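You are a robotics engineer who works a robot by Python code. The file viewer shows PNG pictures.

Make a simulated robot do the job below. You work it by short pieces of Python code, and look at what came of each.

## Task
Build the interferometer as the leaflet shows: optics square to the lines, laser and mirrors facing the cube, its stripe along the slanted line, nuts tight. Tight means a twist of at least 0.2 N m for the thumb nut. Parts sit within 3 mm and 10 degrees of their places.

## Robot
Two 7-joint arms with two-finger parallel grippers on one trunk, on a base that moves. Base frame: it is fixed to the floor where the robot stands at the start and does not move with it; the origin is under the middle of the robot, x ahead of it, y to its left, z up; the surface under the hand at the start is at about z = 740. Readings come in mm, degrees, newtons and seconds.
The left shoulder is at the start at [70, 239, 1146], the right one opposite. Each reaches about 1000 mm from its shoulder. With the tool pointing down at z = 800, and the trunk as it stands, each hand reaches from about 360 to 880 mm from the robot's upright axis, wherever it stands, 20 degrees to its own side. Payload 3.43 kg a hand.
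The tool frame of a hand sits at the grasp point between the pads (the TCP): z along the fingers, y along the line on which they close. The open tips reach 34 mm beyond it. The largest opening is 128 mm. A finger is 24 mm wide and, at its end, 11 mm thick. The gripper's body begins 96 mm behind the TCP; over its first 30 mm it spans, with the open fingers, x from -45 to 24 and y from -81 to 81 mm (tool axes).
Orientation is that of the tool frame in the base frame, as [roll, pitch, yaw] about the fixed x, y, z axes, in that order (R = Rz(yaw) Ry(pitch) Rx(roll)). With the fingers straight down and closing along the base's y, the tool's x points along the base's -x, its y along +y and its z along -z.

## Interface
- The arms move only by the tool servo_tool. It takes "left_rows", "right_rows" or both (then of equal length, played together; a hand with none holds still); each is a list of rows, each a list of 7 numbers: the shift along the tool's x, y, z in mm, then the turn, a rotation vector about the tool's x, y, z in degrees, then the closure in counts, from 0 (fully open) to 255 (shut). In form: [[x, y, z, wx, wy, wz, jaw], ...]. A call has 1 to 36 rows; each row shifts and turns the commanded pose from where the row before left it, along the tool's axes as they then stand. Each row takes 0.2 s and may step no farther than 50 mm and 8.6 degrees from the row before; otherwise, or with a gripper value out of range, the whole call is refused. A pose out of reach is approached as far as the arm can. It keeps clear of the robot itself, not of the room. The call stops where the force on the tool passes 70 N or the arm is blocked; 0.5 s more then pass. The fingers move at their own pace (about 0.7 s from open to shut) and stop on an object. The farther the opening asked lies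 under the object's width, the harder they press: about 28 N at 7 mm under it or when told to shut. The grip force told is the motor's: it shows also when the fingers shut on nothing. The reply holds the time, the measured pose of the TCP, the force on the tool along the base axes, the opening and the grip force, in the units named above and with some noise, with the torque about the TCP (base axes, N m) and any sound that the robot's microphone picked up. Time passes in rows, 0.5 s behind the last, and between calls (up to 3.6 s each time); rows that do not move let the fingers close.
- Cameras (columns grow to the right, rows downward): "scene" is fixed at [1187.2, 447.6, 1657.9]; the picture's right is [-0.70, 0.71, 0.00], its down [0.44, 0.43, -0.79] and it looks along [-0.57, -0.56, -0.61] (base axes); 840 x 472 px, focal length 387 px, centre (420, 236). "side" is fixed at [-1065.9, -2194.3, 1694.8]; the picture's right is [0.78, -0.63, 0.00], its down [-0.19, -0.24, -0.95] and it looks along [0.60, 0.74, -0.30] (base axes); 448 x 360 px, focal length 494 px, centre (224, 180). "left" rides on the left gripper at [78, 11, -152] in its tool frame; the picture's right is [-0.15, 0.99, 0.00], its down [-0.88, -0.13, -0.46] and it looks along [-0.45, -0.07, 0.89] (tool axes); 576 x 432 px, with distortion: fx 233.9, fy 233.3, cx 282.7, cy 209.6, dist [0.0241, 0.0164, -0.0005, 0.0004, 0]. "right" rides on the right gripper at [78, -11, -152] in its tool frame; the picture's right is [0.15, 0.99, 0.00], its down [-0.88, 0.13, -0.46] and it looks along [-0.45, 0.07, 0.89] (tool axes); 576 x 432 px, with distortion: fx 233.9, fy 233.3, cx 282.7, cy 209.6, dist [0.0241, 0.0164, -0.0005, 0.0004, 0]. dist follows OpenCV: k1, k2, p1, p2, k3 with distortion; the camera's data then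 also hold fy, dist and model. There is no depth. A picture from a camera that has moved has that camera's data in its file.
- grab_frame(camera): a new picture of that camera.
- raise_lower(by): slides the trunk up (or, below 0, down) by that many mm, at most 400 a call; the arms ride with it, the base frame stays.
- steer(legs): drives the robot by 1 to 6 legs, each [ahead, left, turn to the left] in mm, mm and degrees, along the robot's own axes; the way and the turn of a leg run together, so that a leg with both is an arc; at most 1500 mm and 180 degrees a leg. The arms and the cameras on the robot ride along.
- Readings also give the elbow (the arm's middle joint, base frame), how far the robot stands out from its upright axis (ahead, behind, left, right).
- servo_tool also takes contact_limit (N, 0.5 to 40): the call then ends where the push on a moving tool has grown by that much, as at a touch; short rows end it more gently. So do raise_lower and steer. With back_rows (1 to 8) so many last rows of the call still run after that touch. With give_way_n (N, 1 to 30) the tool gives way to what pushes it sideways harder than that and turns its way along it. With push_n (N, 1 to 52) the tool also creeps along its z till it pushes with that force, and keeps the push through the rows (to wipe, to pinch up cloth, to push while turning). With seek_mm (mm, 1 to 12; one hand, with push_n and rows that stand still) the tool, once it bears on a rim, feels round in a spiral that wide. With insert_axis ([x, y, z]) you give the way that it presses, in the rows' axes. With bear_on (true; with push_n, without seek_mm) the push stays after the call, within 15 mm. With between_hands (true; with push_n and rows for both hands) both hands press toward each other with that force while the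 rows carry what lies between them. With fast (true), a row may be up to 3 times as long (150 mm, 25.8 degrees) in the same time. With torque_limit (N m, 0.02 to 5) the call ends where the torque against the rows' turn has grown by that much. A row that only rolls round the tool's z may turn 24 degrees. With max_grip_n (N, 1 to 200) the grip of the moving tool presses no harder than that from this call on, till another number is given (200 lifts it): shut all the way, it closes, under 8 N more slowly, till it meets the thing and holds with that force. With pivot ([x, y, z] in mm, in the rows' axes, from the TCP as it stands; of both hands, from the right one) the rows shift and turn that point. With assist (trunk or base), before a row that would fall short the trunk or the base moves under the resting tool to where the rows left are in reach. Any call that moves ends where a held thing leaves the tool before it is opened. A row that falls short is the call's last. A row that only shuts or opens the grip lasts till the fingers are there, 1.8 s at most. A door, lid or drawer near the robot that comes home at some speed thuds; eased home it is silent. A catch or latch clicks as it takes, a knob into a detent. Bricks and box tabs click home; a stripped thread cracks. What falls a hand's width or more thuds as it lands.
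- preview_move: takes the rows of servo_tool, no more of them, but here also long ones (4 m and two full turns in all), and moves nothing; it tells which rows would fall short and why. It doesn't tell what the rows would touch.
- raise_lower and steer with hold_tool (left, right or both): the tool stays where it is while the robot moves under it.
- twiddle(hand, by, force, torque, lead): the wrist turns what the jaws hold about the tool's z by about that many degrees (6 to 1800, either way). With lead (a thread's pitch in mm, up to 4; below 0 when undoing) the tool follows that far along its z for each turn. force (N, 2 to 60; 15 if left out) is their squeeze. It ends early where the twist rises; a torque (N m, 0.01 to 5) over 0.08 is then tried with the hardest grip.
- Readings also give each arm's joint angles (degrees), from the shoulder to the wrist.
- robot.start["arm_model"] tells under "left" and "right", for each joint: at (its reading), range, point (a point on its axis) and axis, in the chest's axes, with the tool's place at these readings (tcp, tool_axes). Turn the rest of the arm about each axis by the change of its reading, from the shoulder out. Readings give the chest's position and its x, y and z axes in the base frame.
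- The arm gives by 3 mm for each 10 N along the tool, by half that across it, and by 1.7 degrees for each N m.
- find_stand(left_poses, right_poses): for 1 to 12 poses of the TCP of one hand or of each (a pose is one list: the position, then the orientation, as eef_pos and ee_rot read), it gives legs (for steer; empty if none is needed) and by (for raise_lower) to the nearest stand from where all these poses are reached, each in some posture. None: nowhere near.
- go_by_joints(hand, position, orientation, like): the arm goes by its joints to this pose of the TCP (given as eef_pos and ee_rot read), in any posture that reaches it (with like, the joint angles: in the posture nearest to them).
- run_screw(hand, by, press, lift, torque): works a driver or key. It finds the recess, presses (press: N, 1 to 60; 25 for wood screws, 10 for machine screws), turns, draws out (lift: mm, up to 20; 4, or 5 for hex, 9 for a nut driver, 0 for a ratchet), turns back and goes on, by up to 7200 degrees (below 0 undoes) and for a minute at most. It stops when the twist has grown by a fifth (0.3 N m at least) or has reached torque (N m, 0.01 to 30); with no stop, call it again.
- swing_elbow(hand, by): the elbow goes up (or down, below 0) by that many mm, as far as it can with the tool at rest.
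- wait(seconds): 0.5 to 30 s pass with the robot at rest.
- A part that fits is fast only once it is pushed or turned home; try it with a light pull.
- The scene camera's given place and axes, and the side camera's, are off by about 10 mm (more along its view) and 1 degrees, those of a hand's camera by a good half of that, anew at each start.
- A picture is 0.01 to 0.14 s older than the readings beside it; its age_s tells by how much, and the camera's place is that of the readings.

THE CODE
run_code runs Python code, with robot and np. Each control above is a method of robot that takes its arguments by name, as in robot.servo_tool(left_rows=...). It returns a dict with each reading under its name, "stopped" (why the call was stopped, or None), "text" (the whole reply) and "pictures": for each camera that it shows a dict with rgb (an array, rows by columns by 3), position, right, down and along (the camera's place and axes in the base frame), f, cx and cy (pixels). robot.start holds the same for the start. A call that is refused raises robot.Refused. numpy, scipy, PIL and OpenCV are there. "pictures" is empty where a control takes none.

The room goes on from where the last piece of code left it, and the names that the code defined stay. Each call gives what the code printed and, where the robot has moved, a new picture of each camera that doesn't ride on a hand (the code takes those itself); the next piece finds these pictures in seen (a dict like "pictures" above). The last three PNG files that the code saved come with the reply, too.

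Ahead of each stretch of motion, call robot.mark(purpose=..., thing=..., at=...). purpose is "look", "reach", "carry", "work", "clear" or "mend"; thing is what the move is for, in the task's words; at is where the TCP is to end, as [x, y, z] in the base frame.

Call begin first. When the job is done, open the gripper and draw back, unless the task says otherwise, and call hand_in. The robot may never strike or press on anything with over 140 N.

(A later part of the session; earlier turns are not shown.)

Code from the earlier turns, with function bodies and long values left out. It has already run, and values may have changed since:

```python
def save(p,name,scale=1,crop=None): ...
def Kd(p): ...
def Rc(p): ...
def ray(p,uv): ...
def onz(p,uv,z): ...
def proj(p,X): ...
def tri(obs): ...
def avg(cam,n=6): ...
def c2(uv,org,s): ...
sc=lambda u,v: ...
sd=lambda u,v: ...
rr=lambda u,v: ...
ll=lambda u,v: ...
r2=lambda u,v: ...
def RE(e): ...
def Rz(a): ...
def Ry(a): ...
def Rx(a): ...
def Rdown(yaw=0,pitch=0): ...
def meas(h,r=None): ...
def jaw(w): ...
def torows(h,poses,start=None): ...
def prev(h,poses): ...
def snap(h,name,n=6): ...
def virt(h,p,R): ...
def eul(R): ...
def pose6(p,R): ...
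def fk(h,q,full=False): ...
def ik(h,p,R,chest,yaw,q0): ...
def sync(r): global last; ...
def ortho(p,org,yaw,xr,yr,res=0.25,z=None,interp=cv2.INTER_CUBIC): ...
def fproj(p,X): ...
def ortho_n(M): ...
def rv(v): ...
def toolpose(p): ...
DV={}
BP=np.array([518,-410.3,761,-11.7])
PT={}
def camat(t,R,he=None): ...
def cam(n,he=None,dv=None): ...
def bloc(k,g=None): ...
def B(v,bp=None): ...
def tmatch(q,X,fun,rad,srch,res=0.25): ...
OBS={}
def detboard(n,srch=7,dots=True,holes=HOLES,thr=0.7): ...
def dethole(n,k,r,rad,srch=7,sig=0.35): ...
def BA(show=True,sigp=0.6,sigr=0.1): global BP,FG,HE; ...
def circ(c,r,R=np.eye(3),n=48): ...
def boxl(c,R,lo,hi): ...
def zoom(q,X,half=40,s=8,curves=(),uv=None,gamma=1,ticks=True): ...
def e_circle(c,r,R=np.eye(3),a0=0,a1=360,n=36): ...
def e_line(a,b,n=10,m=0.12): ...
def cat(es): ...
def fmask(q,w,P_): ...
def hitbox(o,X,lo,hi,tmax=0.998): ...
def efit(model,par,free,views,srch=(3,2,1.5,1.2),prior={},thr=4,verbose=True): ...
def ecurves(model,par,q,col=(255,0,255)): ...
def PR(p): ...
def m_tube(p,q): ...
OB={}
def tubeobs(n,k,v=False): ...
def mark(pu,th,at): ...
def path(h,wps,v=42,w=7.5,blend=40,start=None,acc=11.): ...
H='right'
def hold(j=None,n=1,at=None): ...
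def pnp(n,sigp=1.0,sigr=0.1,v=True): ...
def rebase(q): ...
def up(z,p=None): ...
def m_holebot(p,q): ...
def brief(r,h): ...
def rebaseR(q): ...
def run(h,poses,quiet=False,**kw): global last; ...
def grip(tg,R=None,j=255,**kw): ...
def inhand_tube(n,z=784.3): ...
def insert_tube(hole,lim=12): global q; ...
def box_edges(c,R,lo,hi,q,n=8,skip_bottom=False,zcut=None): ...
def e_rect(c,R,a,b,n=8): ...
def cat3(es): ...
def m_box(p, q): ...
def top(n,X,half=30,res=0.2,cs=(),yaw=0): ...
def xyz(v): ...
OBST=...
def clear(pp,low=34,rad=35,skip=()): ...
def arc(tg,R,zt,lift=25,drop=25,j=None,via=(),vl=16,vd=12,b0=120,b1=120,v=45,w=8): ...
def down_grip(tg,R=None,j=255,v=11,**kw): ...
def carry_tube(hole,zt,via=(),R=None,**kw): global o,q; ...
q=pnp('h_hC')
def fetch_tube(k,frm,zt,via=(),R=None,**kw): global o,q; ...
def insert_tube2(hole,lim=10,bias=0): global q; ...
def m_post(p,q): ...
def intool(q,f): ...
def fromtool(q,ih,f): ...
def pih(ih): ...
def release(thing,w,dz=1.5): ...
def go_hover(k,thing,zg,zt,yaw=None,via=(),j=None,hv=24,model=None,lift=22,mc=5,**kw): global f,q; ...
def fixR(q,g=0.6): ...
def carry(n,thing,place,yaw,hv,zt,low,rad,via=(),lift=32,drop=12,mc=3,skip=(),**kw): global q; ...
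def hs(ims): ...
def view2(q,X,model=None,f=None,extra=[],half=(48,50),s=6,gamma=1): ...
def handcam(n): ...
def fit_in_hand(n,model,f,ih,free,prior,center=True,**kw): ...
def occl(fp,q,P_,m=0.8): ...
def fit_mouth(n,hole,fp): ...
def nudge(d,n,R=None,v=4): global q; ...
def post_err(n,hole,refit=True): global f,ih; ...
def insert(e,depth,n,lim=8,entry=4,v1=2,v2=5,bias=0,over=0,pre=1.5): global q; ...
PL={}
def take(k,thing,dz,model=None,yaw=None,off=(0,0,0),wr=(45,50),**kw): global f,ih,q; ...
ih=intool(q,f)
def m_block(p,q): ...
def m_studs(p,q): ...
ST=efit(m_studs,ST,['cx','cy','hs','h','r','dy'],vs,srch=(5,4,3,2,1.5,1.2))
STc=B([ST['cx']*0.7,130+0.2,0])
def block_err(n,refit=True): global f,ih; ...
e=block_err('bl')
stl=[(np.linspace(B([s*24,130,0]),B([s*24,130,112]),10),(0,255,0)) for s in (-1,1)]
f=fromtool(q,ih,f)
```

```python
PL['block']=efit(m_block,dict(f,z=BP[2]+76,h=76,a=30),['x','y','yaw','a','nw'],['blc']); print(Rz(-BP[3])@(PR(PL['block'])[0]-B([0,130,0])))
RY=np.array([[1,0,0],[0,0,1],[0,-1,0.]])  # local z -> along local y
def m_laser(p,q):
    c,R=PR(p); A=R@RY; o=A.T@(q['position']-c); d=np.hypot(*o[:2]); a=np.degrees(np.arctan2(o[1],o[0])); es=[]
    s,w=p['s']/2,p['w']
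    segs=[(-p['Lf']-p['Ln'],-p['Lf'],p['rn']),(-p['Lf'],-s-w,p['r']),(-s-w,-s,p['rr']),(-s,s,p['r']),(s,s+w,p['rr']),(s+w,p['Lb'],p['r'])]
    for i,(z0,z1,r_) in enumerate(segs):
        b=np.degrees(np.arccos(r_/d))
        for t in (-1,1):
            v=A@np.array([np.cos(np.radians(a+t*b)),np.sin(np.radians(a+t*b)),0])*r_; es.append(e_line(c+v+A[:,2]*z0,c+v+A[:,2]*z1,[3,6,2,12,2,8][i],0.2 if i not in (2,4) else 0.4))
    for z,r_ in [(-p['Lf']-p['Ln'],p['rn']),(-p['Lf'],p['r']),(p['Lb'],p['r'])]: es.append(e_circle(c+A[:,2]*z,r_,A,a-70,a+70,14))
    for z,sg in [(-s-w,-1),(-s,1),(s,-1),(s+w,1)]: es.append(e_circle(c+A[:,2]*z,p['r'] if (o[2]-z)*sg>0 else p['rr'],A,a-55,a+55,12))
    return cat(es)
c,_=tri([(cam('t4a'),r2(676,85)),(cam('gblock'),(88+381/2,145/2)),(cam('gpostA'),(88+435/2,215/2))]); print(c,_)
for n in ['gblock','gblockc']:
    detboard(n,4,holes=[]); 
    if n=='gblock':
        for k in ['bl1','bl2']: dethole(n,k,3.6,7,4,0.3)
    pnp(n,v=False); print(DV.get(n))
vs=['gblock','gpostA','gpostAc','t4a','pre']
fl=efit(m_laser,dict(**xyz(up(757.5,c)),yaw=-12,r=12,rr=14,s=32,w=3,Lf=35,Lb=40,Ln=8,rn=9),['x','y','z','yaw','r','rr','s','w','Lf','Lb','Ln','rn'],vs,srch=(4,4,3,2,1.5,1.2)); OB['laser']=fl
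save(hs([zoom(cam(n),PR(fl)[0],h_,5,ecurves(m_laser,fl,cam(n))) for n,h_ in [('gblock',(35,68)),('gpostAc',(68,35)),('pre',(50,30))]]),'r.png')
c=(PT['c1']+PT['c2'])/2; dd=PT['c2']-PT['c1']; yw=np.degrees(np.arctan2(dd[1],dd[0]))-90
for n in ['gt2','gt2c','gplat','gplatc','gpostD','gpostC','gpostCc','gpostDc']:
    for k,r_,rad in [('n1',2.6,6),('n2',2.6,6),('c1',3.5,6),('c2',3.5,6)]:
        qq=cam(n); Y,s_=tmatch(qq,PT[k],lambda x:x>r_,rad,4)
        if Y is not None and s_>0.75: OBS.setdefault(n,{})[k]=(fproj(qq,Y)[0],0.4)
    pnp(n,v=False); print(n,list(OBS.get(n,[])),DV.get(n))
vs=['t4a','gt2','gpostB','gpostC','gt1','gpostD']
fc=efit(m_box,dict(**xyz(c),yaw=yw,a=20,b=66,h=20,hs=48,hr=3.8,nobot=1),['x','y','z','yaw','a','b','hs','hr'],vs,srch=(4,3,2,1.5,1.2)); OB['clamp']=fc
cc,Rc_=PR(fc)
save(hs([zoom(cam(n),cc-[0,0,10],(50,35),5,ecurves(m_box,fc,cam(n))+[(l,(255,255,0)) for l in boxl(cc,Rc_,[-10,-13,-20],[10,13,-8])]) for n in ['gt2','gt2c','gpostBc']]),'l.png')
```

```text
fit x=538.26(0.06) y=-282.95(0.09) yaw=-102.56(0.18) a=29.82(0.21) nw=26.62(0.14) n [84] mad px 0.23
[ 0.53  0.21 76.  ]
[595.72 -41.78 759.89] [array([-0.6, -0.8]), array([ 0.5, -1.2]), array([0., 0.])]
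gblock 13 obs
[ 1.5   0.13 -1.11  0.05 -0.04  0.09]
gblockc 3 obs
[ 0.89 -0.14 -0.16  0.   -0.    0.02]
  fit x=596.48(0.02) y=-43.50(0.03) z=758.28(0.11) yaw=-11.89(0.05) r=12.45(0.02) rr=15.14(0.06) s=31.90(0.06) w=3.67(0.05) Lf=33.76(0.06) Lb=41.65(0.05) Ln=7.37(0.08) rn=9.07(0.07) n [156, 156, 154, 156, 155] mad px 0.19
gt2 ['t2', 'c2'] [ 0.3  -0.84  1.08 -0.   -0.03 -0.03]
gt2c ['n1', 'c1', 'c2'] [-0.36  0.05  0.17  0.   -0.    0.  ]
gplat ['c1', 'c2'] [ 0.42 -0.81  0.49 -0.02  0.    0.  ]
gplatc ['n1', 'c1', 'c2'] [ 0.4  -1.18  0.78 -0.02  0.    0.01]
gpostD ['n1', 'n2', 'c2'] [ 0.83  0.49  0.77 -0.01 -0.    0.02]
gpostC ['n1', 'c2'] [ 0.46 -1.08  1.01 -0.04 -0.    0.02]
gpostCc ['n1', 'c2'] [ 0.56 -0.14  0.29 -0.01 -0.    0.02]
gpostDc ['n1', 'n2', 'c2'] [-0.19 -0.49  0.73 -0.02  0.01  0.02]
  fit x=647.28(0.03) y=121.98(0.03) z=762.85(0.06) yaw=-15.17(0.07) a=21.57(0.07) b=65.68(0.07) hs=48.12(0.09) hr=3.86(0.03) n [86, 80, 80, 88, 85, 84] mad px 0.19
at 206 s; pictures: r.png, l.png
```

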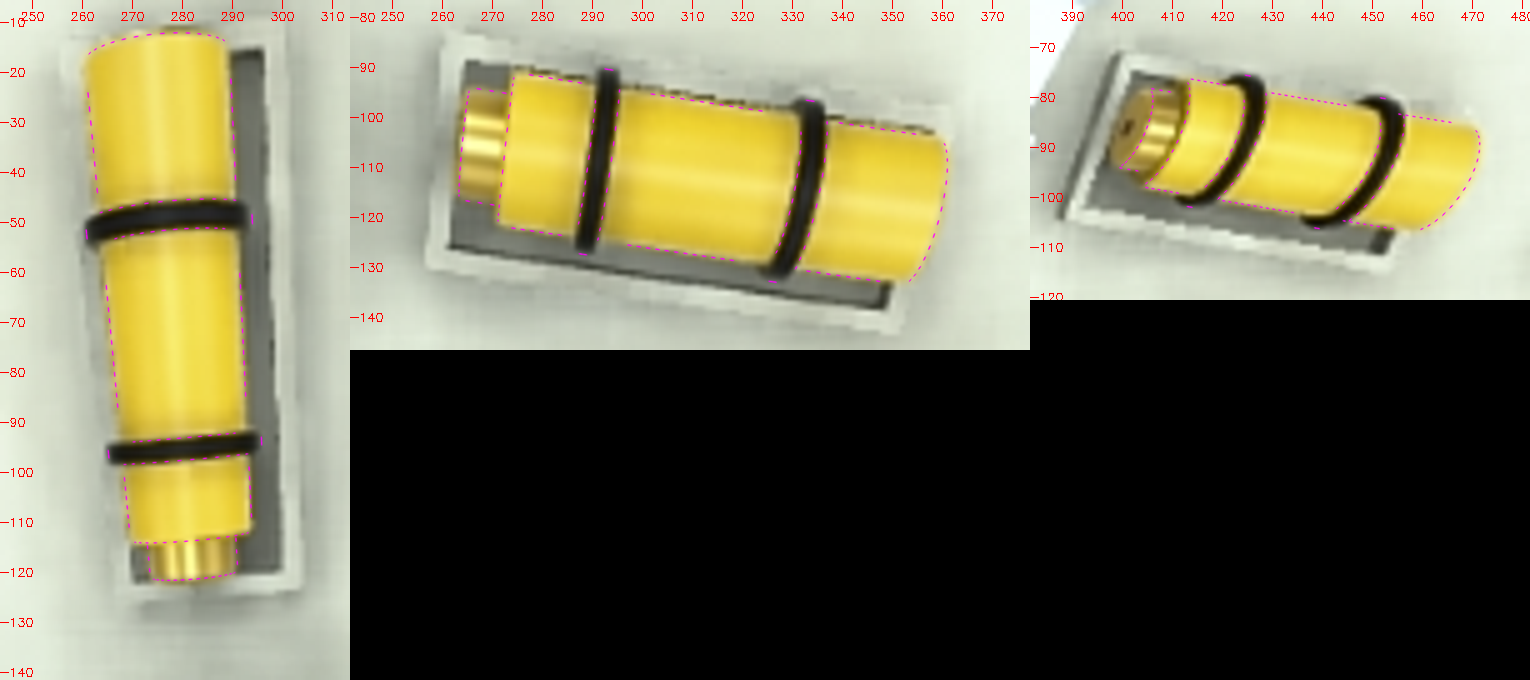

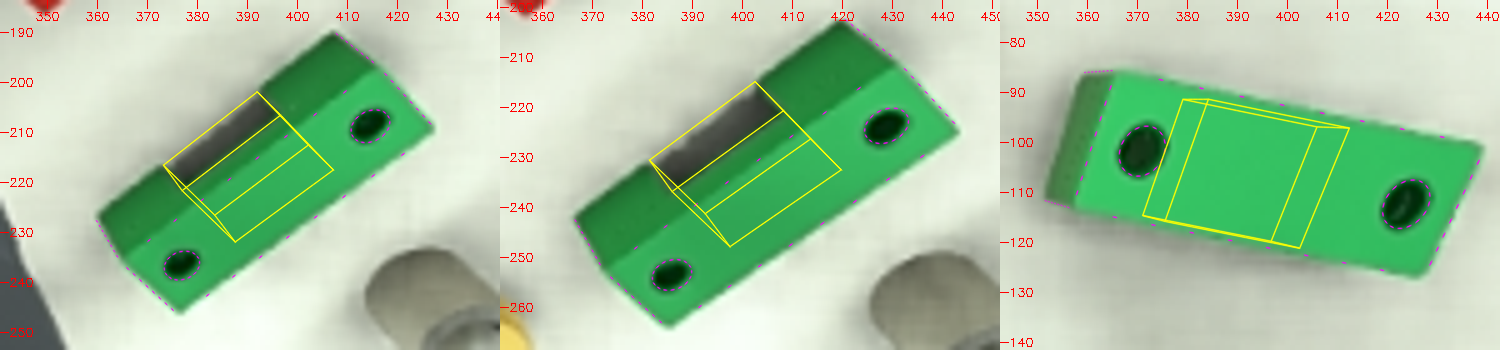

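```python
print('rim',tri([(cam('gblock'),(303.7,123.3)),(cam('gpostAc'),(256.7,129.7)),(cam('pre'),(388,104))]))
release('laser block',82,0.5)
OBST['block']=(STc,36,836); OBST['laser']=(PR(fl)[0],43,773)
SKIP=['block','stud1','stud2','hL']
c=PR(fl)[0]; pp=arc(up(818,c),Rdown(-11.9),(935,925),lift=62,drop=10,b0=50,b1=100,vl=25)
for p_ in pp[3:12]: print((Rz(-BP[3])@(p_[0]-STc)).round(),round(eul(p_[1])[2]-180))
go_hover('laser','laser',788,(935,925),hv=30,lift=62,b0=50,b1=100,j=jaw(100),model=m_laser,vl=25)
view2(q,PR(f)[0],m_laser,f,half=(62,50),s=6)
```

```text
rim (array([608.94, -94.02, 749.6 ]), [array([-0.1,  0. ]), array([-0. , -0.1]), array([-0. ,  0.1])])
[  0.   1. 142.] -102
[  1.   9. 162.] -96
[  1.  32. 173.] -89
[  2.  59. 174.] -81
[  3.  86. 173.] -73
[  3. 113. 172.] -65
[  4. 139. 171.] -57
[  5. 166. 168.] -49
[  6. 192. 162.] -41
19 rows; clearances [(11.0, 'laser'), (60.8, 'hC'), (81.6, 'hS'), (84.0, 'hM1')]
t=211.9 pos [595.6 -43.9 821.1] rot [-179.8, -0.1, 167.9] F [-0.2, 0.3, 0.4] T [0.02, 0.04, 0.02] w 99.7 g 0.0 j7 -96.8 stop: None
  fit x=596.92(0.13) y=-43.18(0.04) z=759.04(0.30) yaw=-11.70(0.12) n [156] mad px 0.18
  in tool [ 0.19  0.95 61.38] rot [0.2  0.19 0.31]
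  cmd-tool [-0.28  0.4  -2.42] rot err [-0.23 -0.14 -0.12]
at 212 s; pictures: scene, side, r.png
```

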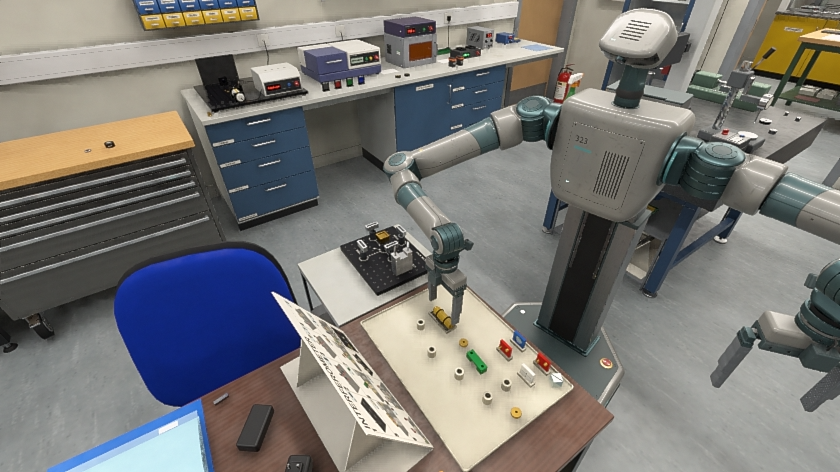

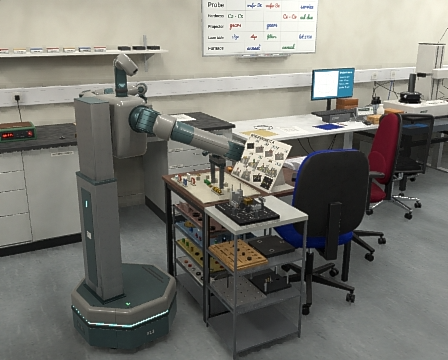

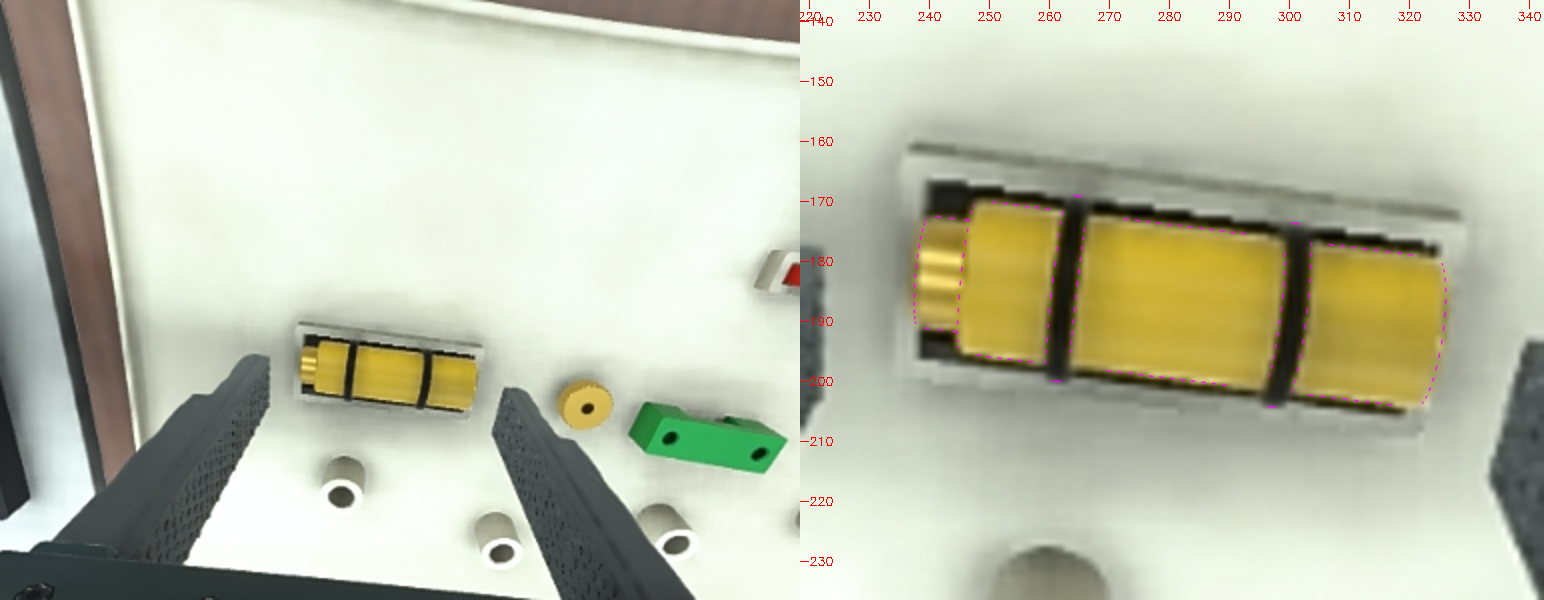

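```python
take('laser','laser',27.8,model=m_laser,wr=(80,85))
cb=PR(PL['block'])[0]
carry('la','laser',cb+[0,0,1.5],BP[3],21,(945,955),ih[0][2]+15,15,lift=15,drop=36,b0=90,b1=50,vd=9,mc=2)
def laser_err(n,refit=True):
    global f,ih
    q=cam(n)
    if refit: g,ih=fit_in_hand(n,m_laser,f,ih,['x','y','z','yaw','rx'],dict(z=0.7,rx=0.5),center=False,srch=(2,1.5,1.2)); pih(ih)
    f=fromtool(q,ih,f); c,R=PR(f); e=c-[0,0,15]-cb; print('  rings-block',e,'tilt',round(f['rx'],2),round(f['ry'],2),'yaw',round(f['yaw']-BP[3],2)); return e
e=laser_err('la')
view2(q,PR(f)[0]-[0,0,10],m_laser,f,ecurves(m_block,PL['block'],q,(0,255,0)),half=(66,55),s=6,gamma=0.7)
```

```text
t=214.2 pos [595.9 -43.2 786.2] rot [-179.9, 0.1, 168.3] F [0.6, -2.2, -0.3] T [-0.02, -0.07, 0.0] w 94.0 g 28.1 j7 -98.2 stop: None
  fit x=595.70(0.05) y=-43.02(0.03) yaw=-11.61(0.11) n [148] mad px 0.18
  in tool [ 0.52 -0.11 27.3 ] rot [0.09 0.22 0.06]
  cmd-tool [0.78 0.17 1.25]
Traceback (most recent call last):
  File "code53", line 2, in <module>
    take('laser','laser',27.8,model=m_laser,wr=(80,85))
    ~~~~^^^^^^^^^^^^^^^^^^^^^^^^^^^^^^^^^^^^^^^^^^^^^^^
  File "code45", line 8, in take
    assert wr[0]<r['right_grip_width']<wr[1]
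           ^^^^^^^^^^^^^^^^^^^^^^^^^^^^^^^^^
AssertionError
at 214 s; pictures: scene, side
```

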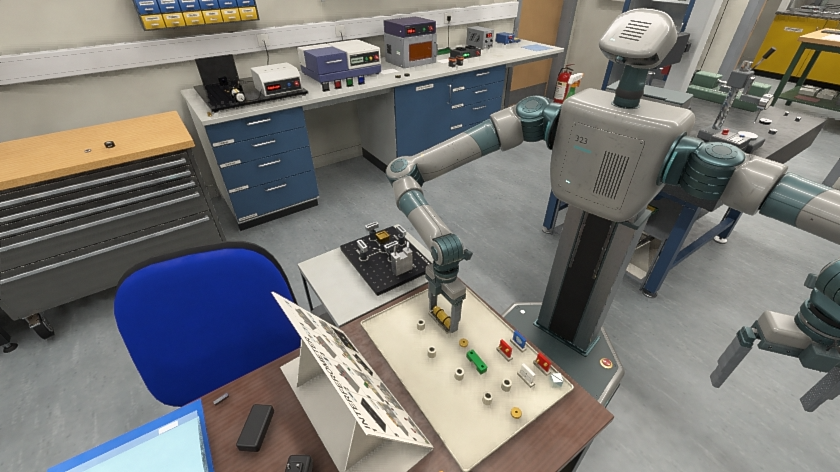

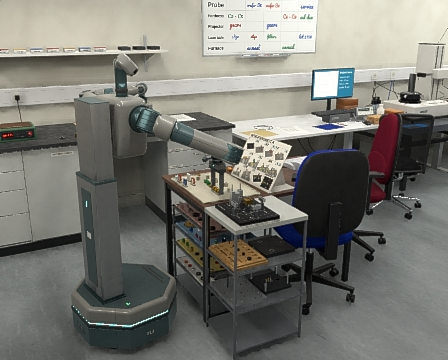

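```python
for n in ['glaser','glaserc']:
    for k,r_,rad in [('n1',2.6,6),('c1',3.5,6),('c2',3.5,6)]: dethole(n,k,r_,rad,4,0.4)
    q=pnp(n)
def m_rim(p,q):
    c,R=PR(p); P_,T=cat([e_rect(c,R,p['a'],p['b'],14),e_rect(c,R,p['ia'],p['ib'],14)]); cl,Rl=PR(fl)
    return P_,T,~hitbox(Rl.T@(q['position']-cl),(P_-cl)@Rl,[-13,-43,-8],[13,43,13])
fr=efit(m_rim,dict(**xyz(up(750,PR(fl)[0])),yaw=-12,a=42,b=94,ia=33,ib=86),['x','y','z','yaw','a','b','ia','ib'],['gblock','gblockc','gpostAc','t4b','t4a','pre','glaser'],srch=(3,3,2,1.5,1.2))
ff=efit(m_laser,f,['x','y','z','yaw'],['glaserc']); pih(intool(q,ff))
save(zoom(q,PR(f)[0],(90,45),8,ecurves(m_rim,fr,q)),'r.png')
```

```text
pnp glaser 3 dv [-0.19  0.04  0.05  0.01  0.    0.01] med 0.20 tool [596.57 -43.86 820.47] cmd-tool [  0.35   1.07 -33.63] rot err [-0.23 -0.14 -0.3 ]
  pnp glaserc 3 dv [ 0.73 -0.37  0.35  0.01 -0.01 -0.01] med 0.17 tool [596.87 -43.33 785.94] cmd-tool [0.05 0.54 0.9 ] rot err [-0.13 -0.21  0.03]
  fit x=597.37(0.03) y=-43.29(0.07) z=750.17(0.13) yaw=-11.74(0.06) a=36.42(0.07) b=93.94(0.16) ia=36.41(0.07) ib=85.86(0.20) n [67, 61, 63, 33, 42, 78, 45] mad px 0.22
  fit x=596.22(0.10) y=-43.35(0.04) z=759.12(0.21) yaw=-11.65(0.11) n [148] mad px 0.16
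  in tool [ 0.74 -0.12 26.82] rot [0.08 0.23 0.02]
at 214 s; pictures: r.png
```

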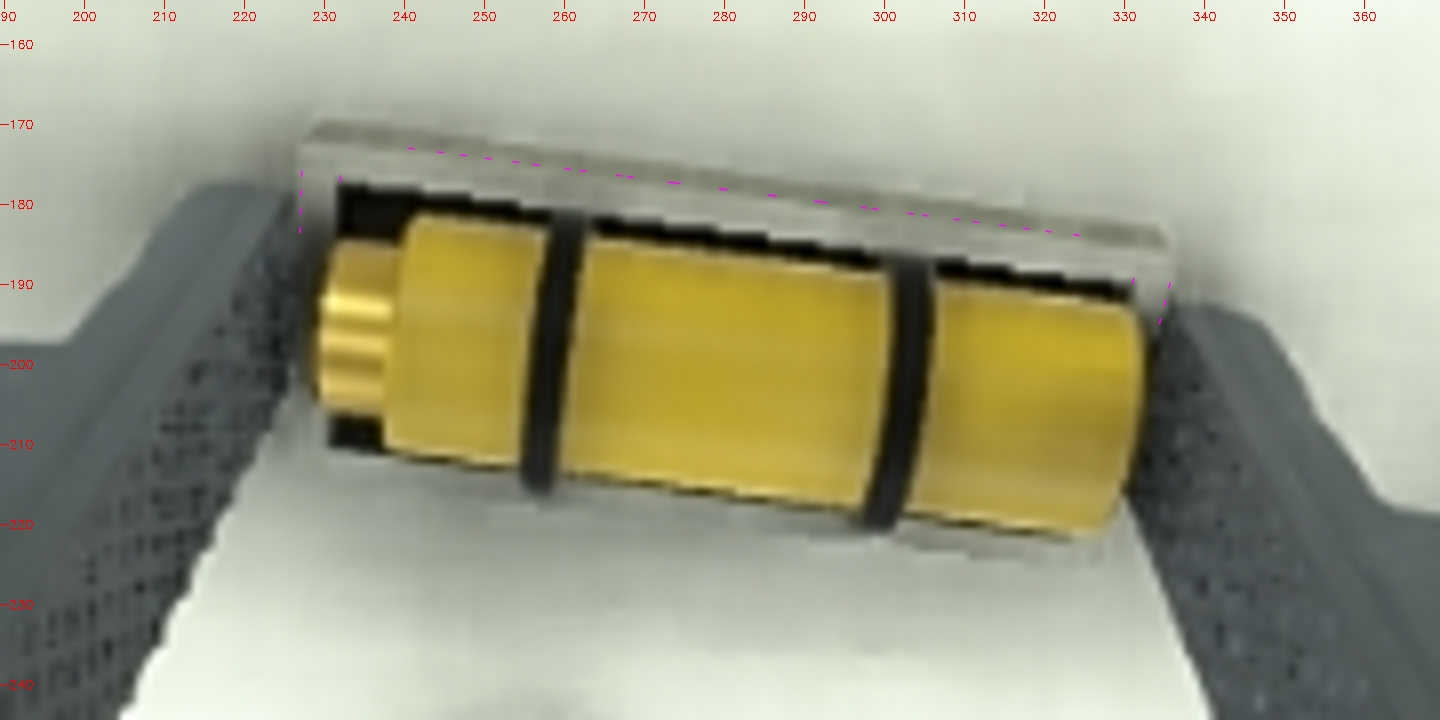

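```python
rebase(q); tg=q['t']+[0,0,3.2]; mark('mend','laser',tg)
run(H,hold(jaw(99)),quiet=True); r=grip(tg)
snap(H,'glaserd'); q=cam('glaserd'); f=efit(m_laser,ff,['x','y','z','yaw'],['glaserd'],srch=(4,3,2,1.2)); ih=intool(q,f); pih(ih)
assert 80<r['right_grip_width']<85
OBST.pop('laser')
cb=PR(PL['block'])[0]
carry('la','laser',cb+[0,0,1.5],BP[3],21,(945,955),ih[0][2]+15,15,lift=15,drop=36,b0=90,b1=50,vd=9,mc=2)
def laser_err(n,refit=True):
    global f,ih
    q=cam(n)
    if refit: g,ih=fit_in_hand(n,m_laser,f,ih,['x','y','z','yaw','rx'],dict(z=0.7,rx=0.5),center=False,srch=(2,1.5,1.2)); pih(ih)
    f=fromtool(q,ih,f); c,R=PR(f); e=c-[0,0,15]-cb; print('  rings-block',e,'tilt',round(f['rx'],2),round(f['ry'],2),'yaw',round(f['yaw']-BP[3],2)); return e
e=laser_err('la')
view2(q,PR(f)[0]-[0,0,10],m_laser,f,ecurves(m_block,PL['block'],q,(0,255,0)),half=(66,55),s=6,gamma=0.7)
```

```text
t=216.9 pos [596.2 -43.8 789.8] rot [-179.8, -0.3, 168.3] F [0.0, 0.7, -0.5] T [0.0, -0.02, -0.03] w 83.2 g 28.0 j7 -98.6 stop: None
  fit x=596.64(0.12) y=-43.71(0.04) z=757.96(0.27) yaw=-11.64(0.10) n [127] mad px 0.09
  in tool [ 0.87  0.09 30.7 ] rot [ 0.13 -0.3   0.01]
17 rows; clearances [(3.6, 'stud2'), (6.3, 'block'), (6.4, 'stud1'), (34.7, 'hL')]
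t=221.4 pos [ 537.8 -284.5  889.4] rot [180.0, 0.1, 167.8] F [0.1, 0.6, -1.9] T [0.01, 0.03, -0.01] w 83.2 g 28.0 j7 -121.1 stop: None
la 33 obs
  pnp la 33 dv [ 0.28 -0.3   0.18 -0.03  0.06  0.01] med 0.08 tool [ 539.3  -284.87  888.41] cmd-tool [-0.2   1.64 -0.37] rot err [-0.03  0.05 -0.06]
  fit x=-0.61(0.12) y=0.04(0.08) z=-30.90(0.26) yaw=-0.04(0.22) rx=-0.16(0.43) n [127] mad px 0.09
  in tool [ 0.61  0.04 30.9 ] rot [-0.16 -0.3  -0.04]
  rings-block [ 0.42 -1.76  7.67] tilt -0.25 -0.22 yaw -0.1
at 221 s; pictures: scene, side, r.png
```

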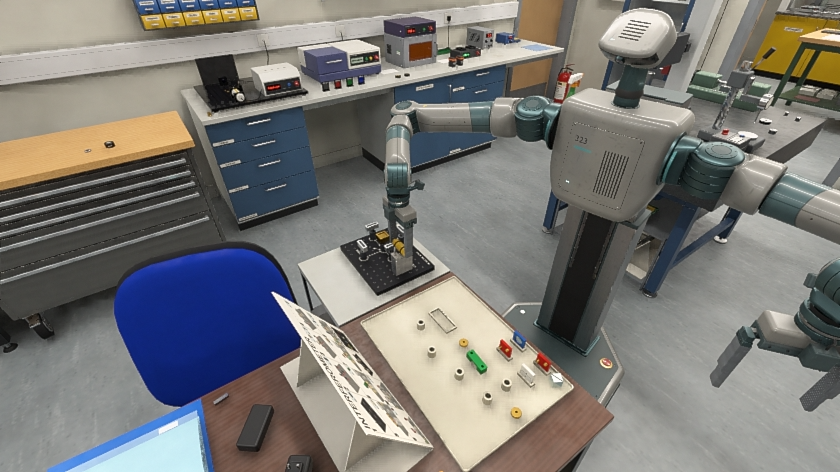

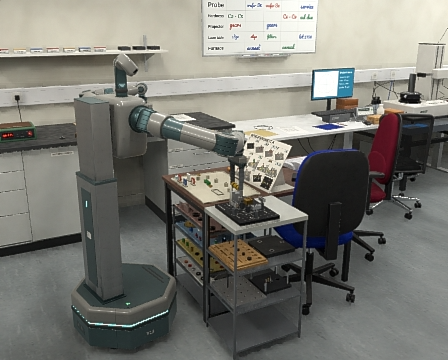

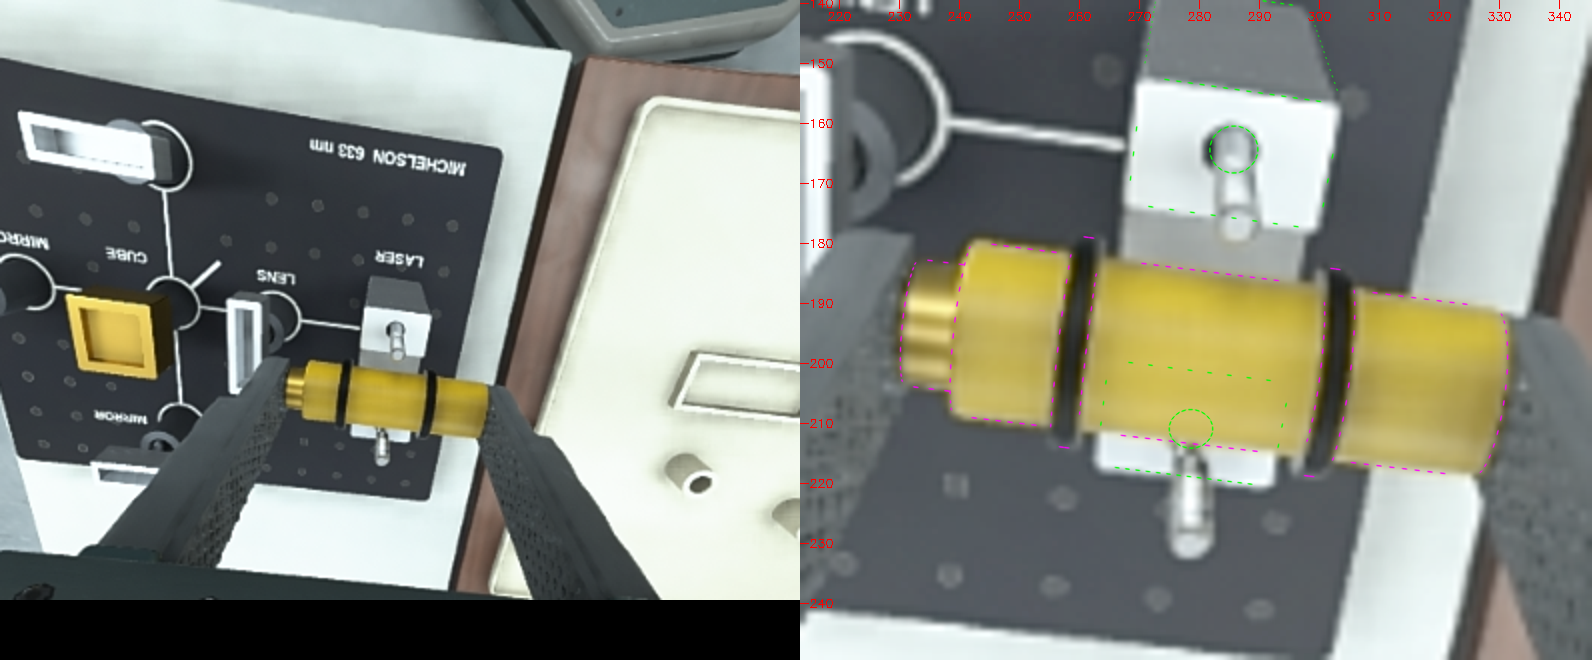

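```python
def m_block_l(p,q):
    P_,T,ok=m_block(p,q); cl,Rl=PR(f); L=(P_-PR(p)[0])@PR(p)[1]
    return P_,T,ok&~hitbox(Rl.T@(q['position']-cl),(P_-cl)@Rl,[-14,-43,-6],[14,43,6])&(np.hypot(L[:,0],np.abs(L[:,1])-24)>5)
g=efit(m_block_l,PL['block'],['x','y','yaw'],['la']); cb=PR(g)[0]; print(Rz(-BP[3])@(cb-B([0,130,0]))); PL['block']=g
e=laser_err('la',False)
d,r=insert(e,17,'lac',lim=5,entry=12,v1=2.5,v2=2.5,bias=np.array([-0.2,-0.2,0]))
e=laser_err('lac')
view2(q,PR(f)[0]-[0,0,10],m_laser,f,half=(66,50),s=6,gamma=0.7)
```

```text
fit x=538.43(0.07) y=-283.62(0.20) yaw=-102.39(0.40) n [84] mad px 0.16
[ 0.83 -0.41 76.  ]
  rings-block [ 0.26 -1.1   7.67] tilt -0.25 -0.22 yaw -0.1
t=224.5 pos [ 536.5 -284.3  868.1] rot [180.0, 0.1, 167.8] F [0.0, 0.7, -0.1] T [-0.04, 0.01, -0.02] w 83.2 g 28.1 j7 -120.9 stop: stopped in row 11 (right hand): the force on the tool changed by as much as was asked; the comm
lac 29 obs
  pnp lac 29 dv [ 0.86 -0.84  1.01 -0.05  0.02  0.01] med 0.09 tool [ 537.85 -283.59  866.82] cmd-tool [-1.35 -0.71  1.28] rot err [-0.03  0.08 -0.06]
  now at [ -1.19   0.18 -13.92]
  fit x=-0.48(0.13) y=0.00(0.09) z=-31.17(0.27) yaw=-0.15(0.22) rx=-0.47(0.44) n [127] mad px 0.17
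  in tool [ 0.48  0.   31.17] rot [-0.47 -0.31 -0.15]
  rings-block [ -1.09   0.11 -14.19] tilt -0.56 -0.12 yaw -0.21
at 224 s; pictures: scene, side, r.png
```

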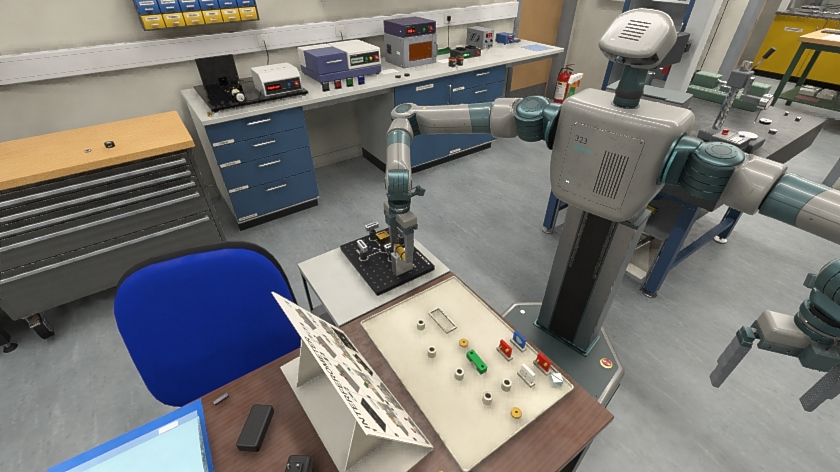

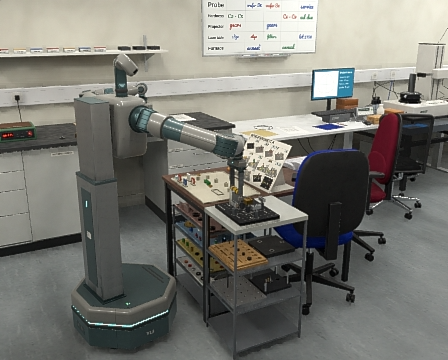

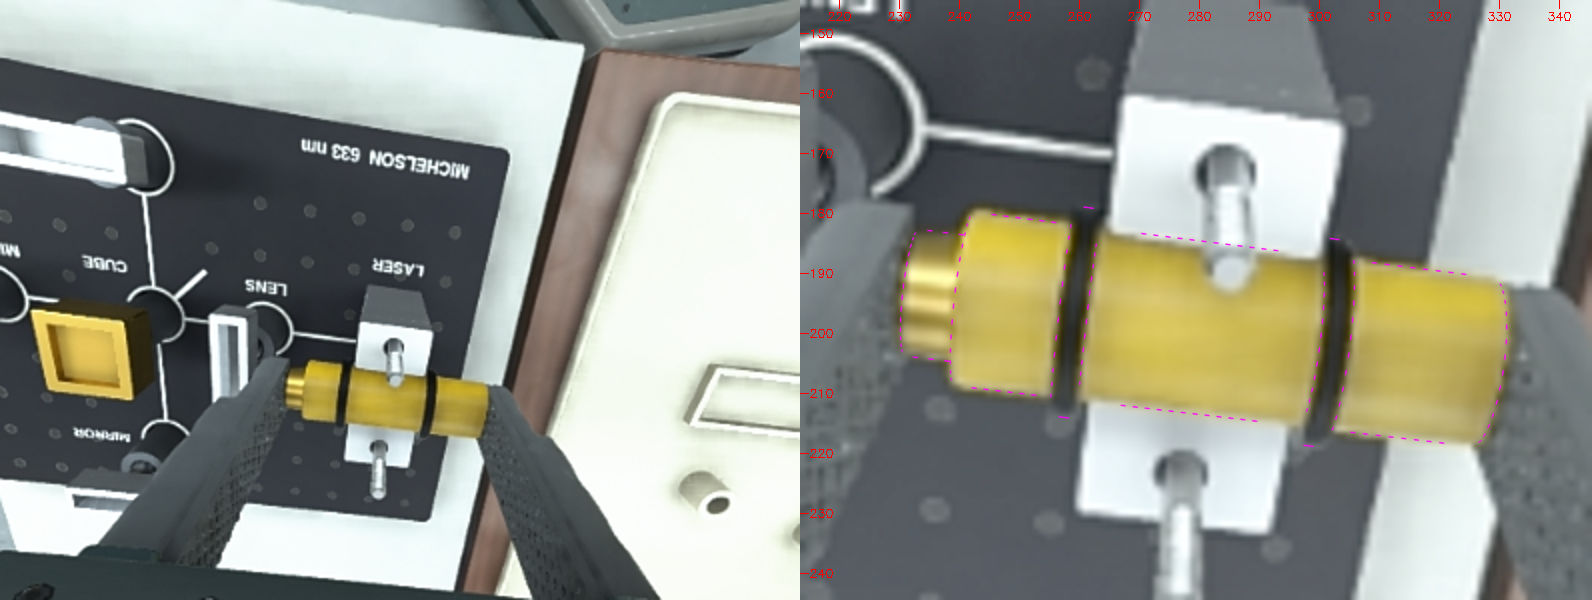

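```python
release('laser',96,0.5)
OBST['block']=(STc,43,851)
SKIP=['block','stud1','stud2','hL']
go_hover('clamp','clamp',784,(935,900),hv=23,lift=36,b0=45,b1=140,j=jaw(76),vl=22)
print(OB['clamp']['z'])
take('clamp','clamp',21,wr=(64,68))
carry('cl','clamp',STc+[0,0,98],BP[3]-90,34+7,(900,950),ih[0][2]+20,33,lift=25,drop=8,b0=120,b1=70)
def clamp_err(n,refit=True):
    global f,ih
    q=cam(n)
    if refit: g,ih=fit_in_hand(n,m_box,dict(f,nobot=1),ih,['x','y','z','yaw'],dict(z=0.7,yaw=0.3),center=False,srch=(2,1.5,1.2)); pih(ih)
    f=fromtool(q,ih,f); c,R=PR(f); tip=c-R[:,2]*20; m=STc+[0,0,112]; print('  foot-studs',tip-m,'tilt',round(f['rx'],2),round(f['ry'],2),'yaw',round(f['yaw']-BP[3],2)); return tip-m
e=clamp_err('cl')
view2(q,PR(f)[0]-[0,0,20],m_box,f,stl,half=(56,50),s=6,gamma=0.7)
```

```text
17 rows; clearances [(20.5, 'mirA'), (59.6, 'hC'), (66.5, 'screen'), (72.4, 'lens')]
t=229.7 pos [648.3 124.  808.2] rot [-179.9, -0.1, 165.0] F [-0.6, 0.3, -0.9] T [-0.01, 0.0, 0.01] w 75.4 g 0.1 j7 -91.7 stop: None
  fit x=647.44(0.15) y=122.69(0.06) z=760.47(0.36) yaw=-15.36(0.17) n [80] mad px 0.18
  in tool [ 1.12 -1.69 46.55] rot [ 0.13 -0.04 -0.49]
  cmd-tool [-1.73 -2.14 -0.02] rot err [-0.11  0.07  0.3 ]
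762.8522755305597
t=231.8 pos [647.2 122.6 780.7] rot [180.0, -0.1, 164.6] F [-0.1, -0.3, 0.4] T [-0.02, -0.01, 0.0] w 65.7 g 28.3 j7 -92.0 stop: None
  fit x=646.19(0.07) y=123.10(0.13) yaw=-15.37(0.18) n [48] mad px 0.21
  in tool [ 0.44 -0.17 18.34] rot [ 0.06 -0.07  0.11]
  cmd-tool [ 0.76 -0.07  0.27]
18 rows; clearances [(5.8, 'stud1'), (5.8, 'stud2'), (26.8, 'block'), (32.2, 'mirA')]
t=236.1 pos [ 534.8 -285.   914.4] rot [180.0, -0.1, 77.7] F [-0.2, 0.0, -1.6] T [0.0, -0.01, 0.02] w 65.7 g 27.7 j7 -31.5 stop: None
cl 34 obs
  pnp cl 34 dv [ 0.13  0.5  -0.15 -0.06  0.    0.07] med 0.09 tool [ 535.4  -285.04  913.84] cmd-tool [2.68 1.67 2.34] rot err [ 0.1   0.01 -0.1 ]
  fit x=0.73(0.27) y=0.11(0.08) z=-21.18(0.57) yaw=-0.07(0.17) n [48] mad px 0.18
  in tool [-0.73  0.11 21.18] rot [ 0.07 -0.07 -0.07]
  foot-studs [-2.63 -2.83  1.82] tilt 0.02 -0.04 yaw -90.16
at 236 s; pictures: scene, side, r.png
```

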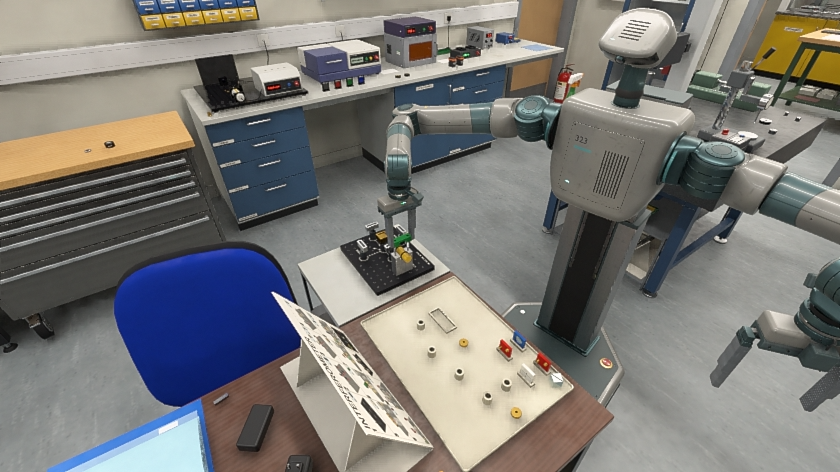

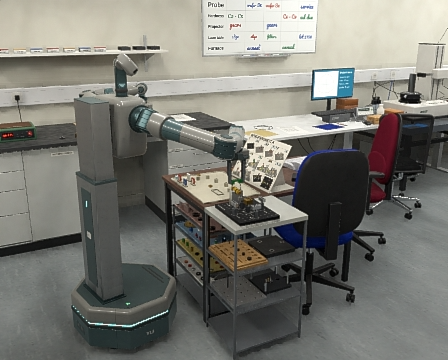

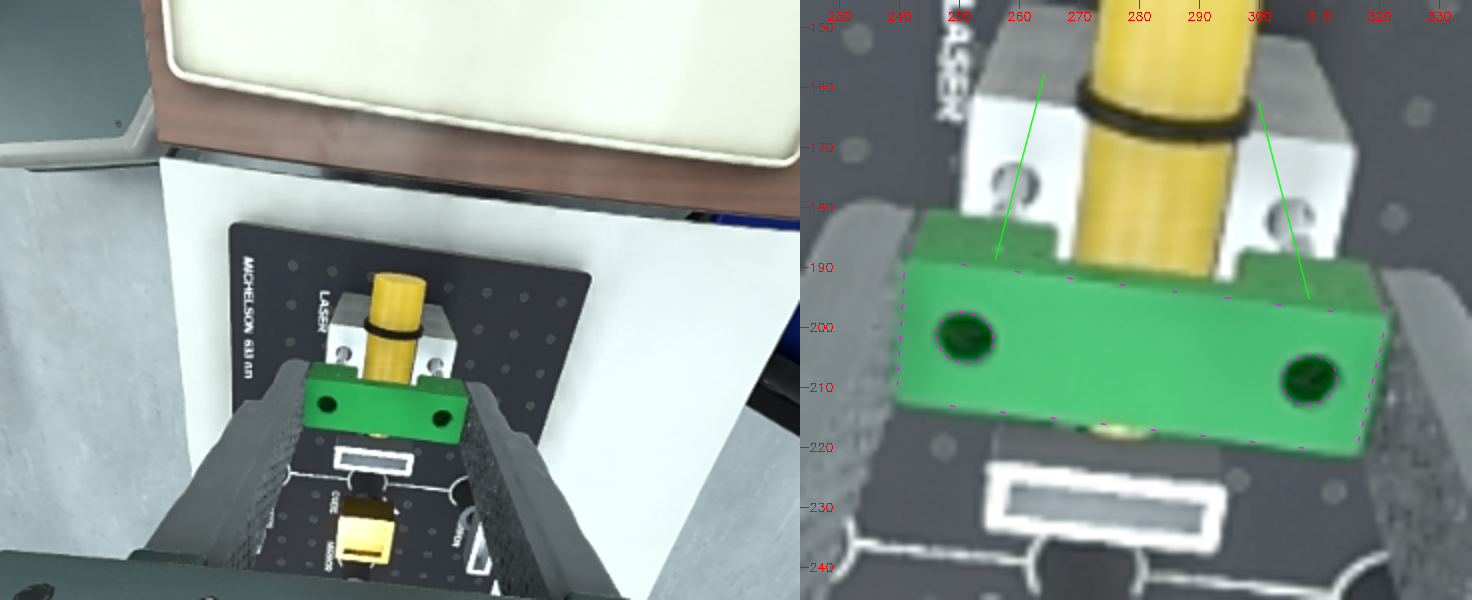

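```python
def m_clamp(p,q):
    P_,T,ok=m_box(dict(p,nobot=0),q); c,R=PR(p); L=(P_-c)@R
    return P_,T,ok&~((L[:,2]<-p['h']+0.01)&(np.abs(L[:,1])<15))
g,ih=fit_in_hand('cl',m_clamp,dict(f,hs=48.,h=18),ih,['x','y','z','yaw','h','a','hr'],dict(z=2,yaw=0.3),center=False); pih(ih)
g2,ih2=fit_in_hand('gclampc',m_clamp,dict(f,hs=48.,h=18),ih,['x','y','z','yaw','h','a','hr'],dict(z=2,yaw=0.3),center=False); pih(ih2)
ih=((ih[0]+ih2[0])/2,ih[1]); f.update(h=g['h'],a=g['a'],hr=g['hr'],hs=48.)
def clamp_err(n):
    global f
    q=cam(n); f=fromtool(q,ih,f); c,R=PR(f); tip=c-R[:,2]*f['h']; m=STc+[0,0,112]; print('  foot-studs',tip-m,'tilt',round(f['rx'],2),round(f['ry'],2),'yaw',round(f['yaw']-BP[3],2)); return tip-m
e=clamp_err('cl')
nudge(-e+[0,0,2.2]+[-0.2,-0.3,0],'clb'); e=clamp_err('clb')
```

```text
fit x=0.88(0.29) y=0.13(0.08) z=-21.42(0.58) yaw=-0.11(0.15) h=19.24(0.52) a=21.97(0.19) hr=3.85(0.06) n [52] mad px 0.12
  in tool [-0.88  0.13 21.42] rot [ 0.07 -0.07 -0.11]
  fit x=0.99(0.26) y=0.09(0.08) z=-21.38(0.55) yaw=0.06(0.14) h=19.64(0.49) a=22.01(0.18) hr=3.80(0.06) n [52] mad px 0.10
  in tool [-0.99  0.09 21.38] rot [ 0.06 -0.07  0.06]
  foot-studs [-2.68 -3.03  2.37] tilt 0.02 -0.04 yaw -90.21
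clb 34 obs
  pnp clb 34 dv [ 1.61  0.25  0.37  0.04 -0.04  0.02] med 0.11 tool [ 537.39 -281.49  914.  ] cmd-tool [ 0.48 -0.81 -0.33] rot err [ 0.24 -0.07 -0.06]
  F [-0.6, -0.2, -0.3]
  foot-studs [-0.63  0.61  2.52] tilt 0.16 -0.12 yaw -90.17
at 238 s; pictures: scene, side
```

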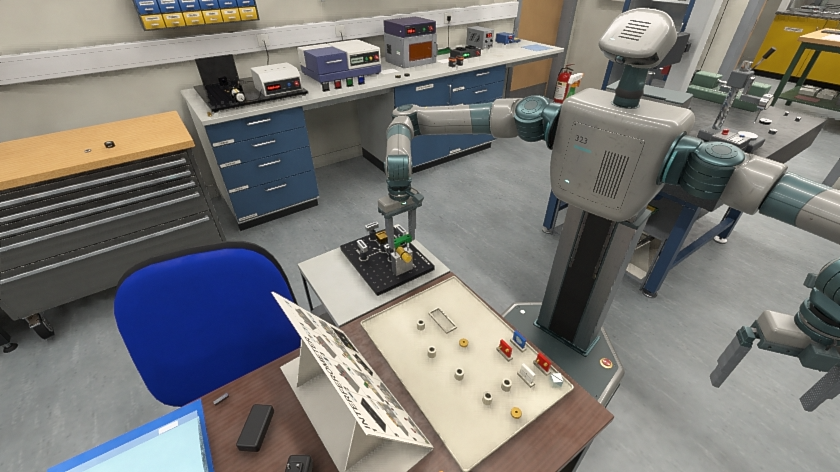

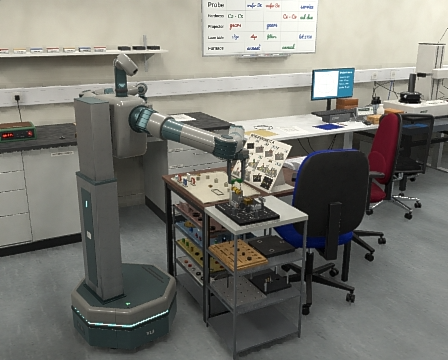

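```python
d,r=insert(e*[0.8,0.8,1],38,'clc',lim=7,v2=4)
f=fromtool(q,ih,f); print(PR(f)[0]-STc)
st2=efit(m_studs,ST,['cx','cy','h'],['clc'])
view2(q,PR(f)[0]-[0,0,10],m_clamp,f,ecurves(m_studs,st2,q,(255,0,0)),half=(56,44),s=7,gamma=0.8)
```

```text
t=240.6 pos [ 536.3 -283.   886.7] rot [180.0, 0.0, 77.8] F [-1.0, -2.7, -2.0] T [-0.09, 0.04, 0.06] w 65.7 g 28.0 j7 -31.5 stop: stopped in row 13 (right hand): the force on the tool changed by as much as was asked; the comm
clc 26 obs
  pnp clc 26 dv [-0.03 -0.99 -0.13 -0.02  0.02  0.08] med 0.10 tool [ 538.17 -282.57  886.78] cmd-tool [-1.87 -0.43 -0.08] rot err [ 0.04  0.04 -0.09]
  now at [  0.28  -0.59 -24.7 ]
[  0.07  -0.59 106.54]
  fit cx=0.21(0.09) cy=130.69(0.29) h=112.48(0.57) n [46] mad px 0.22
at 241 s; pictures: scene, side, r.png
```

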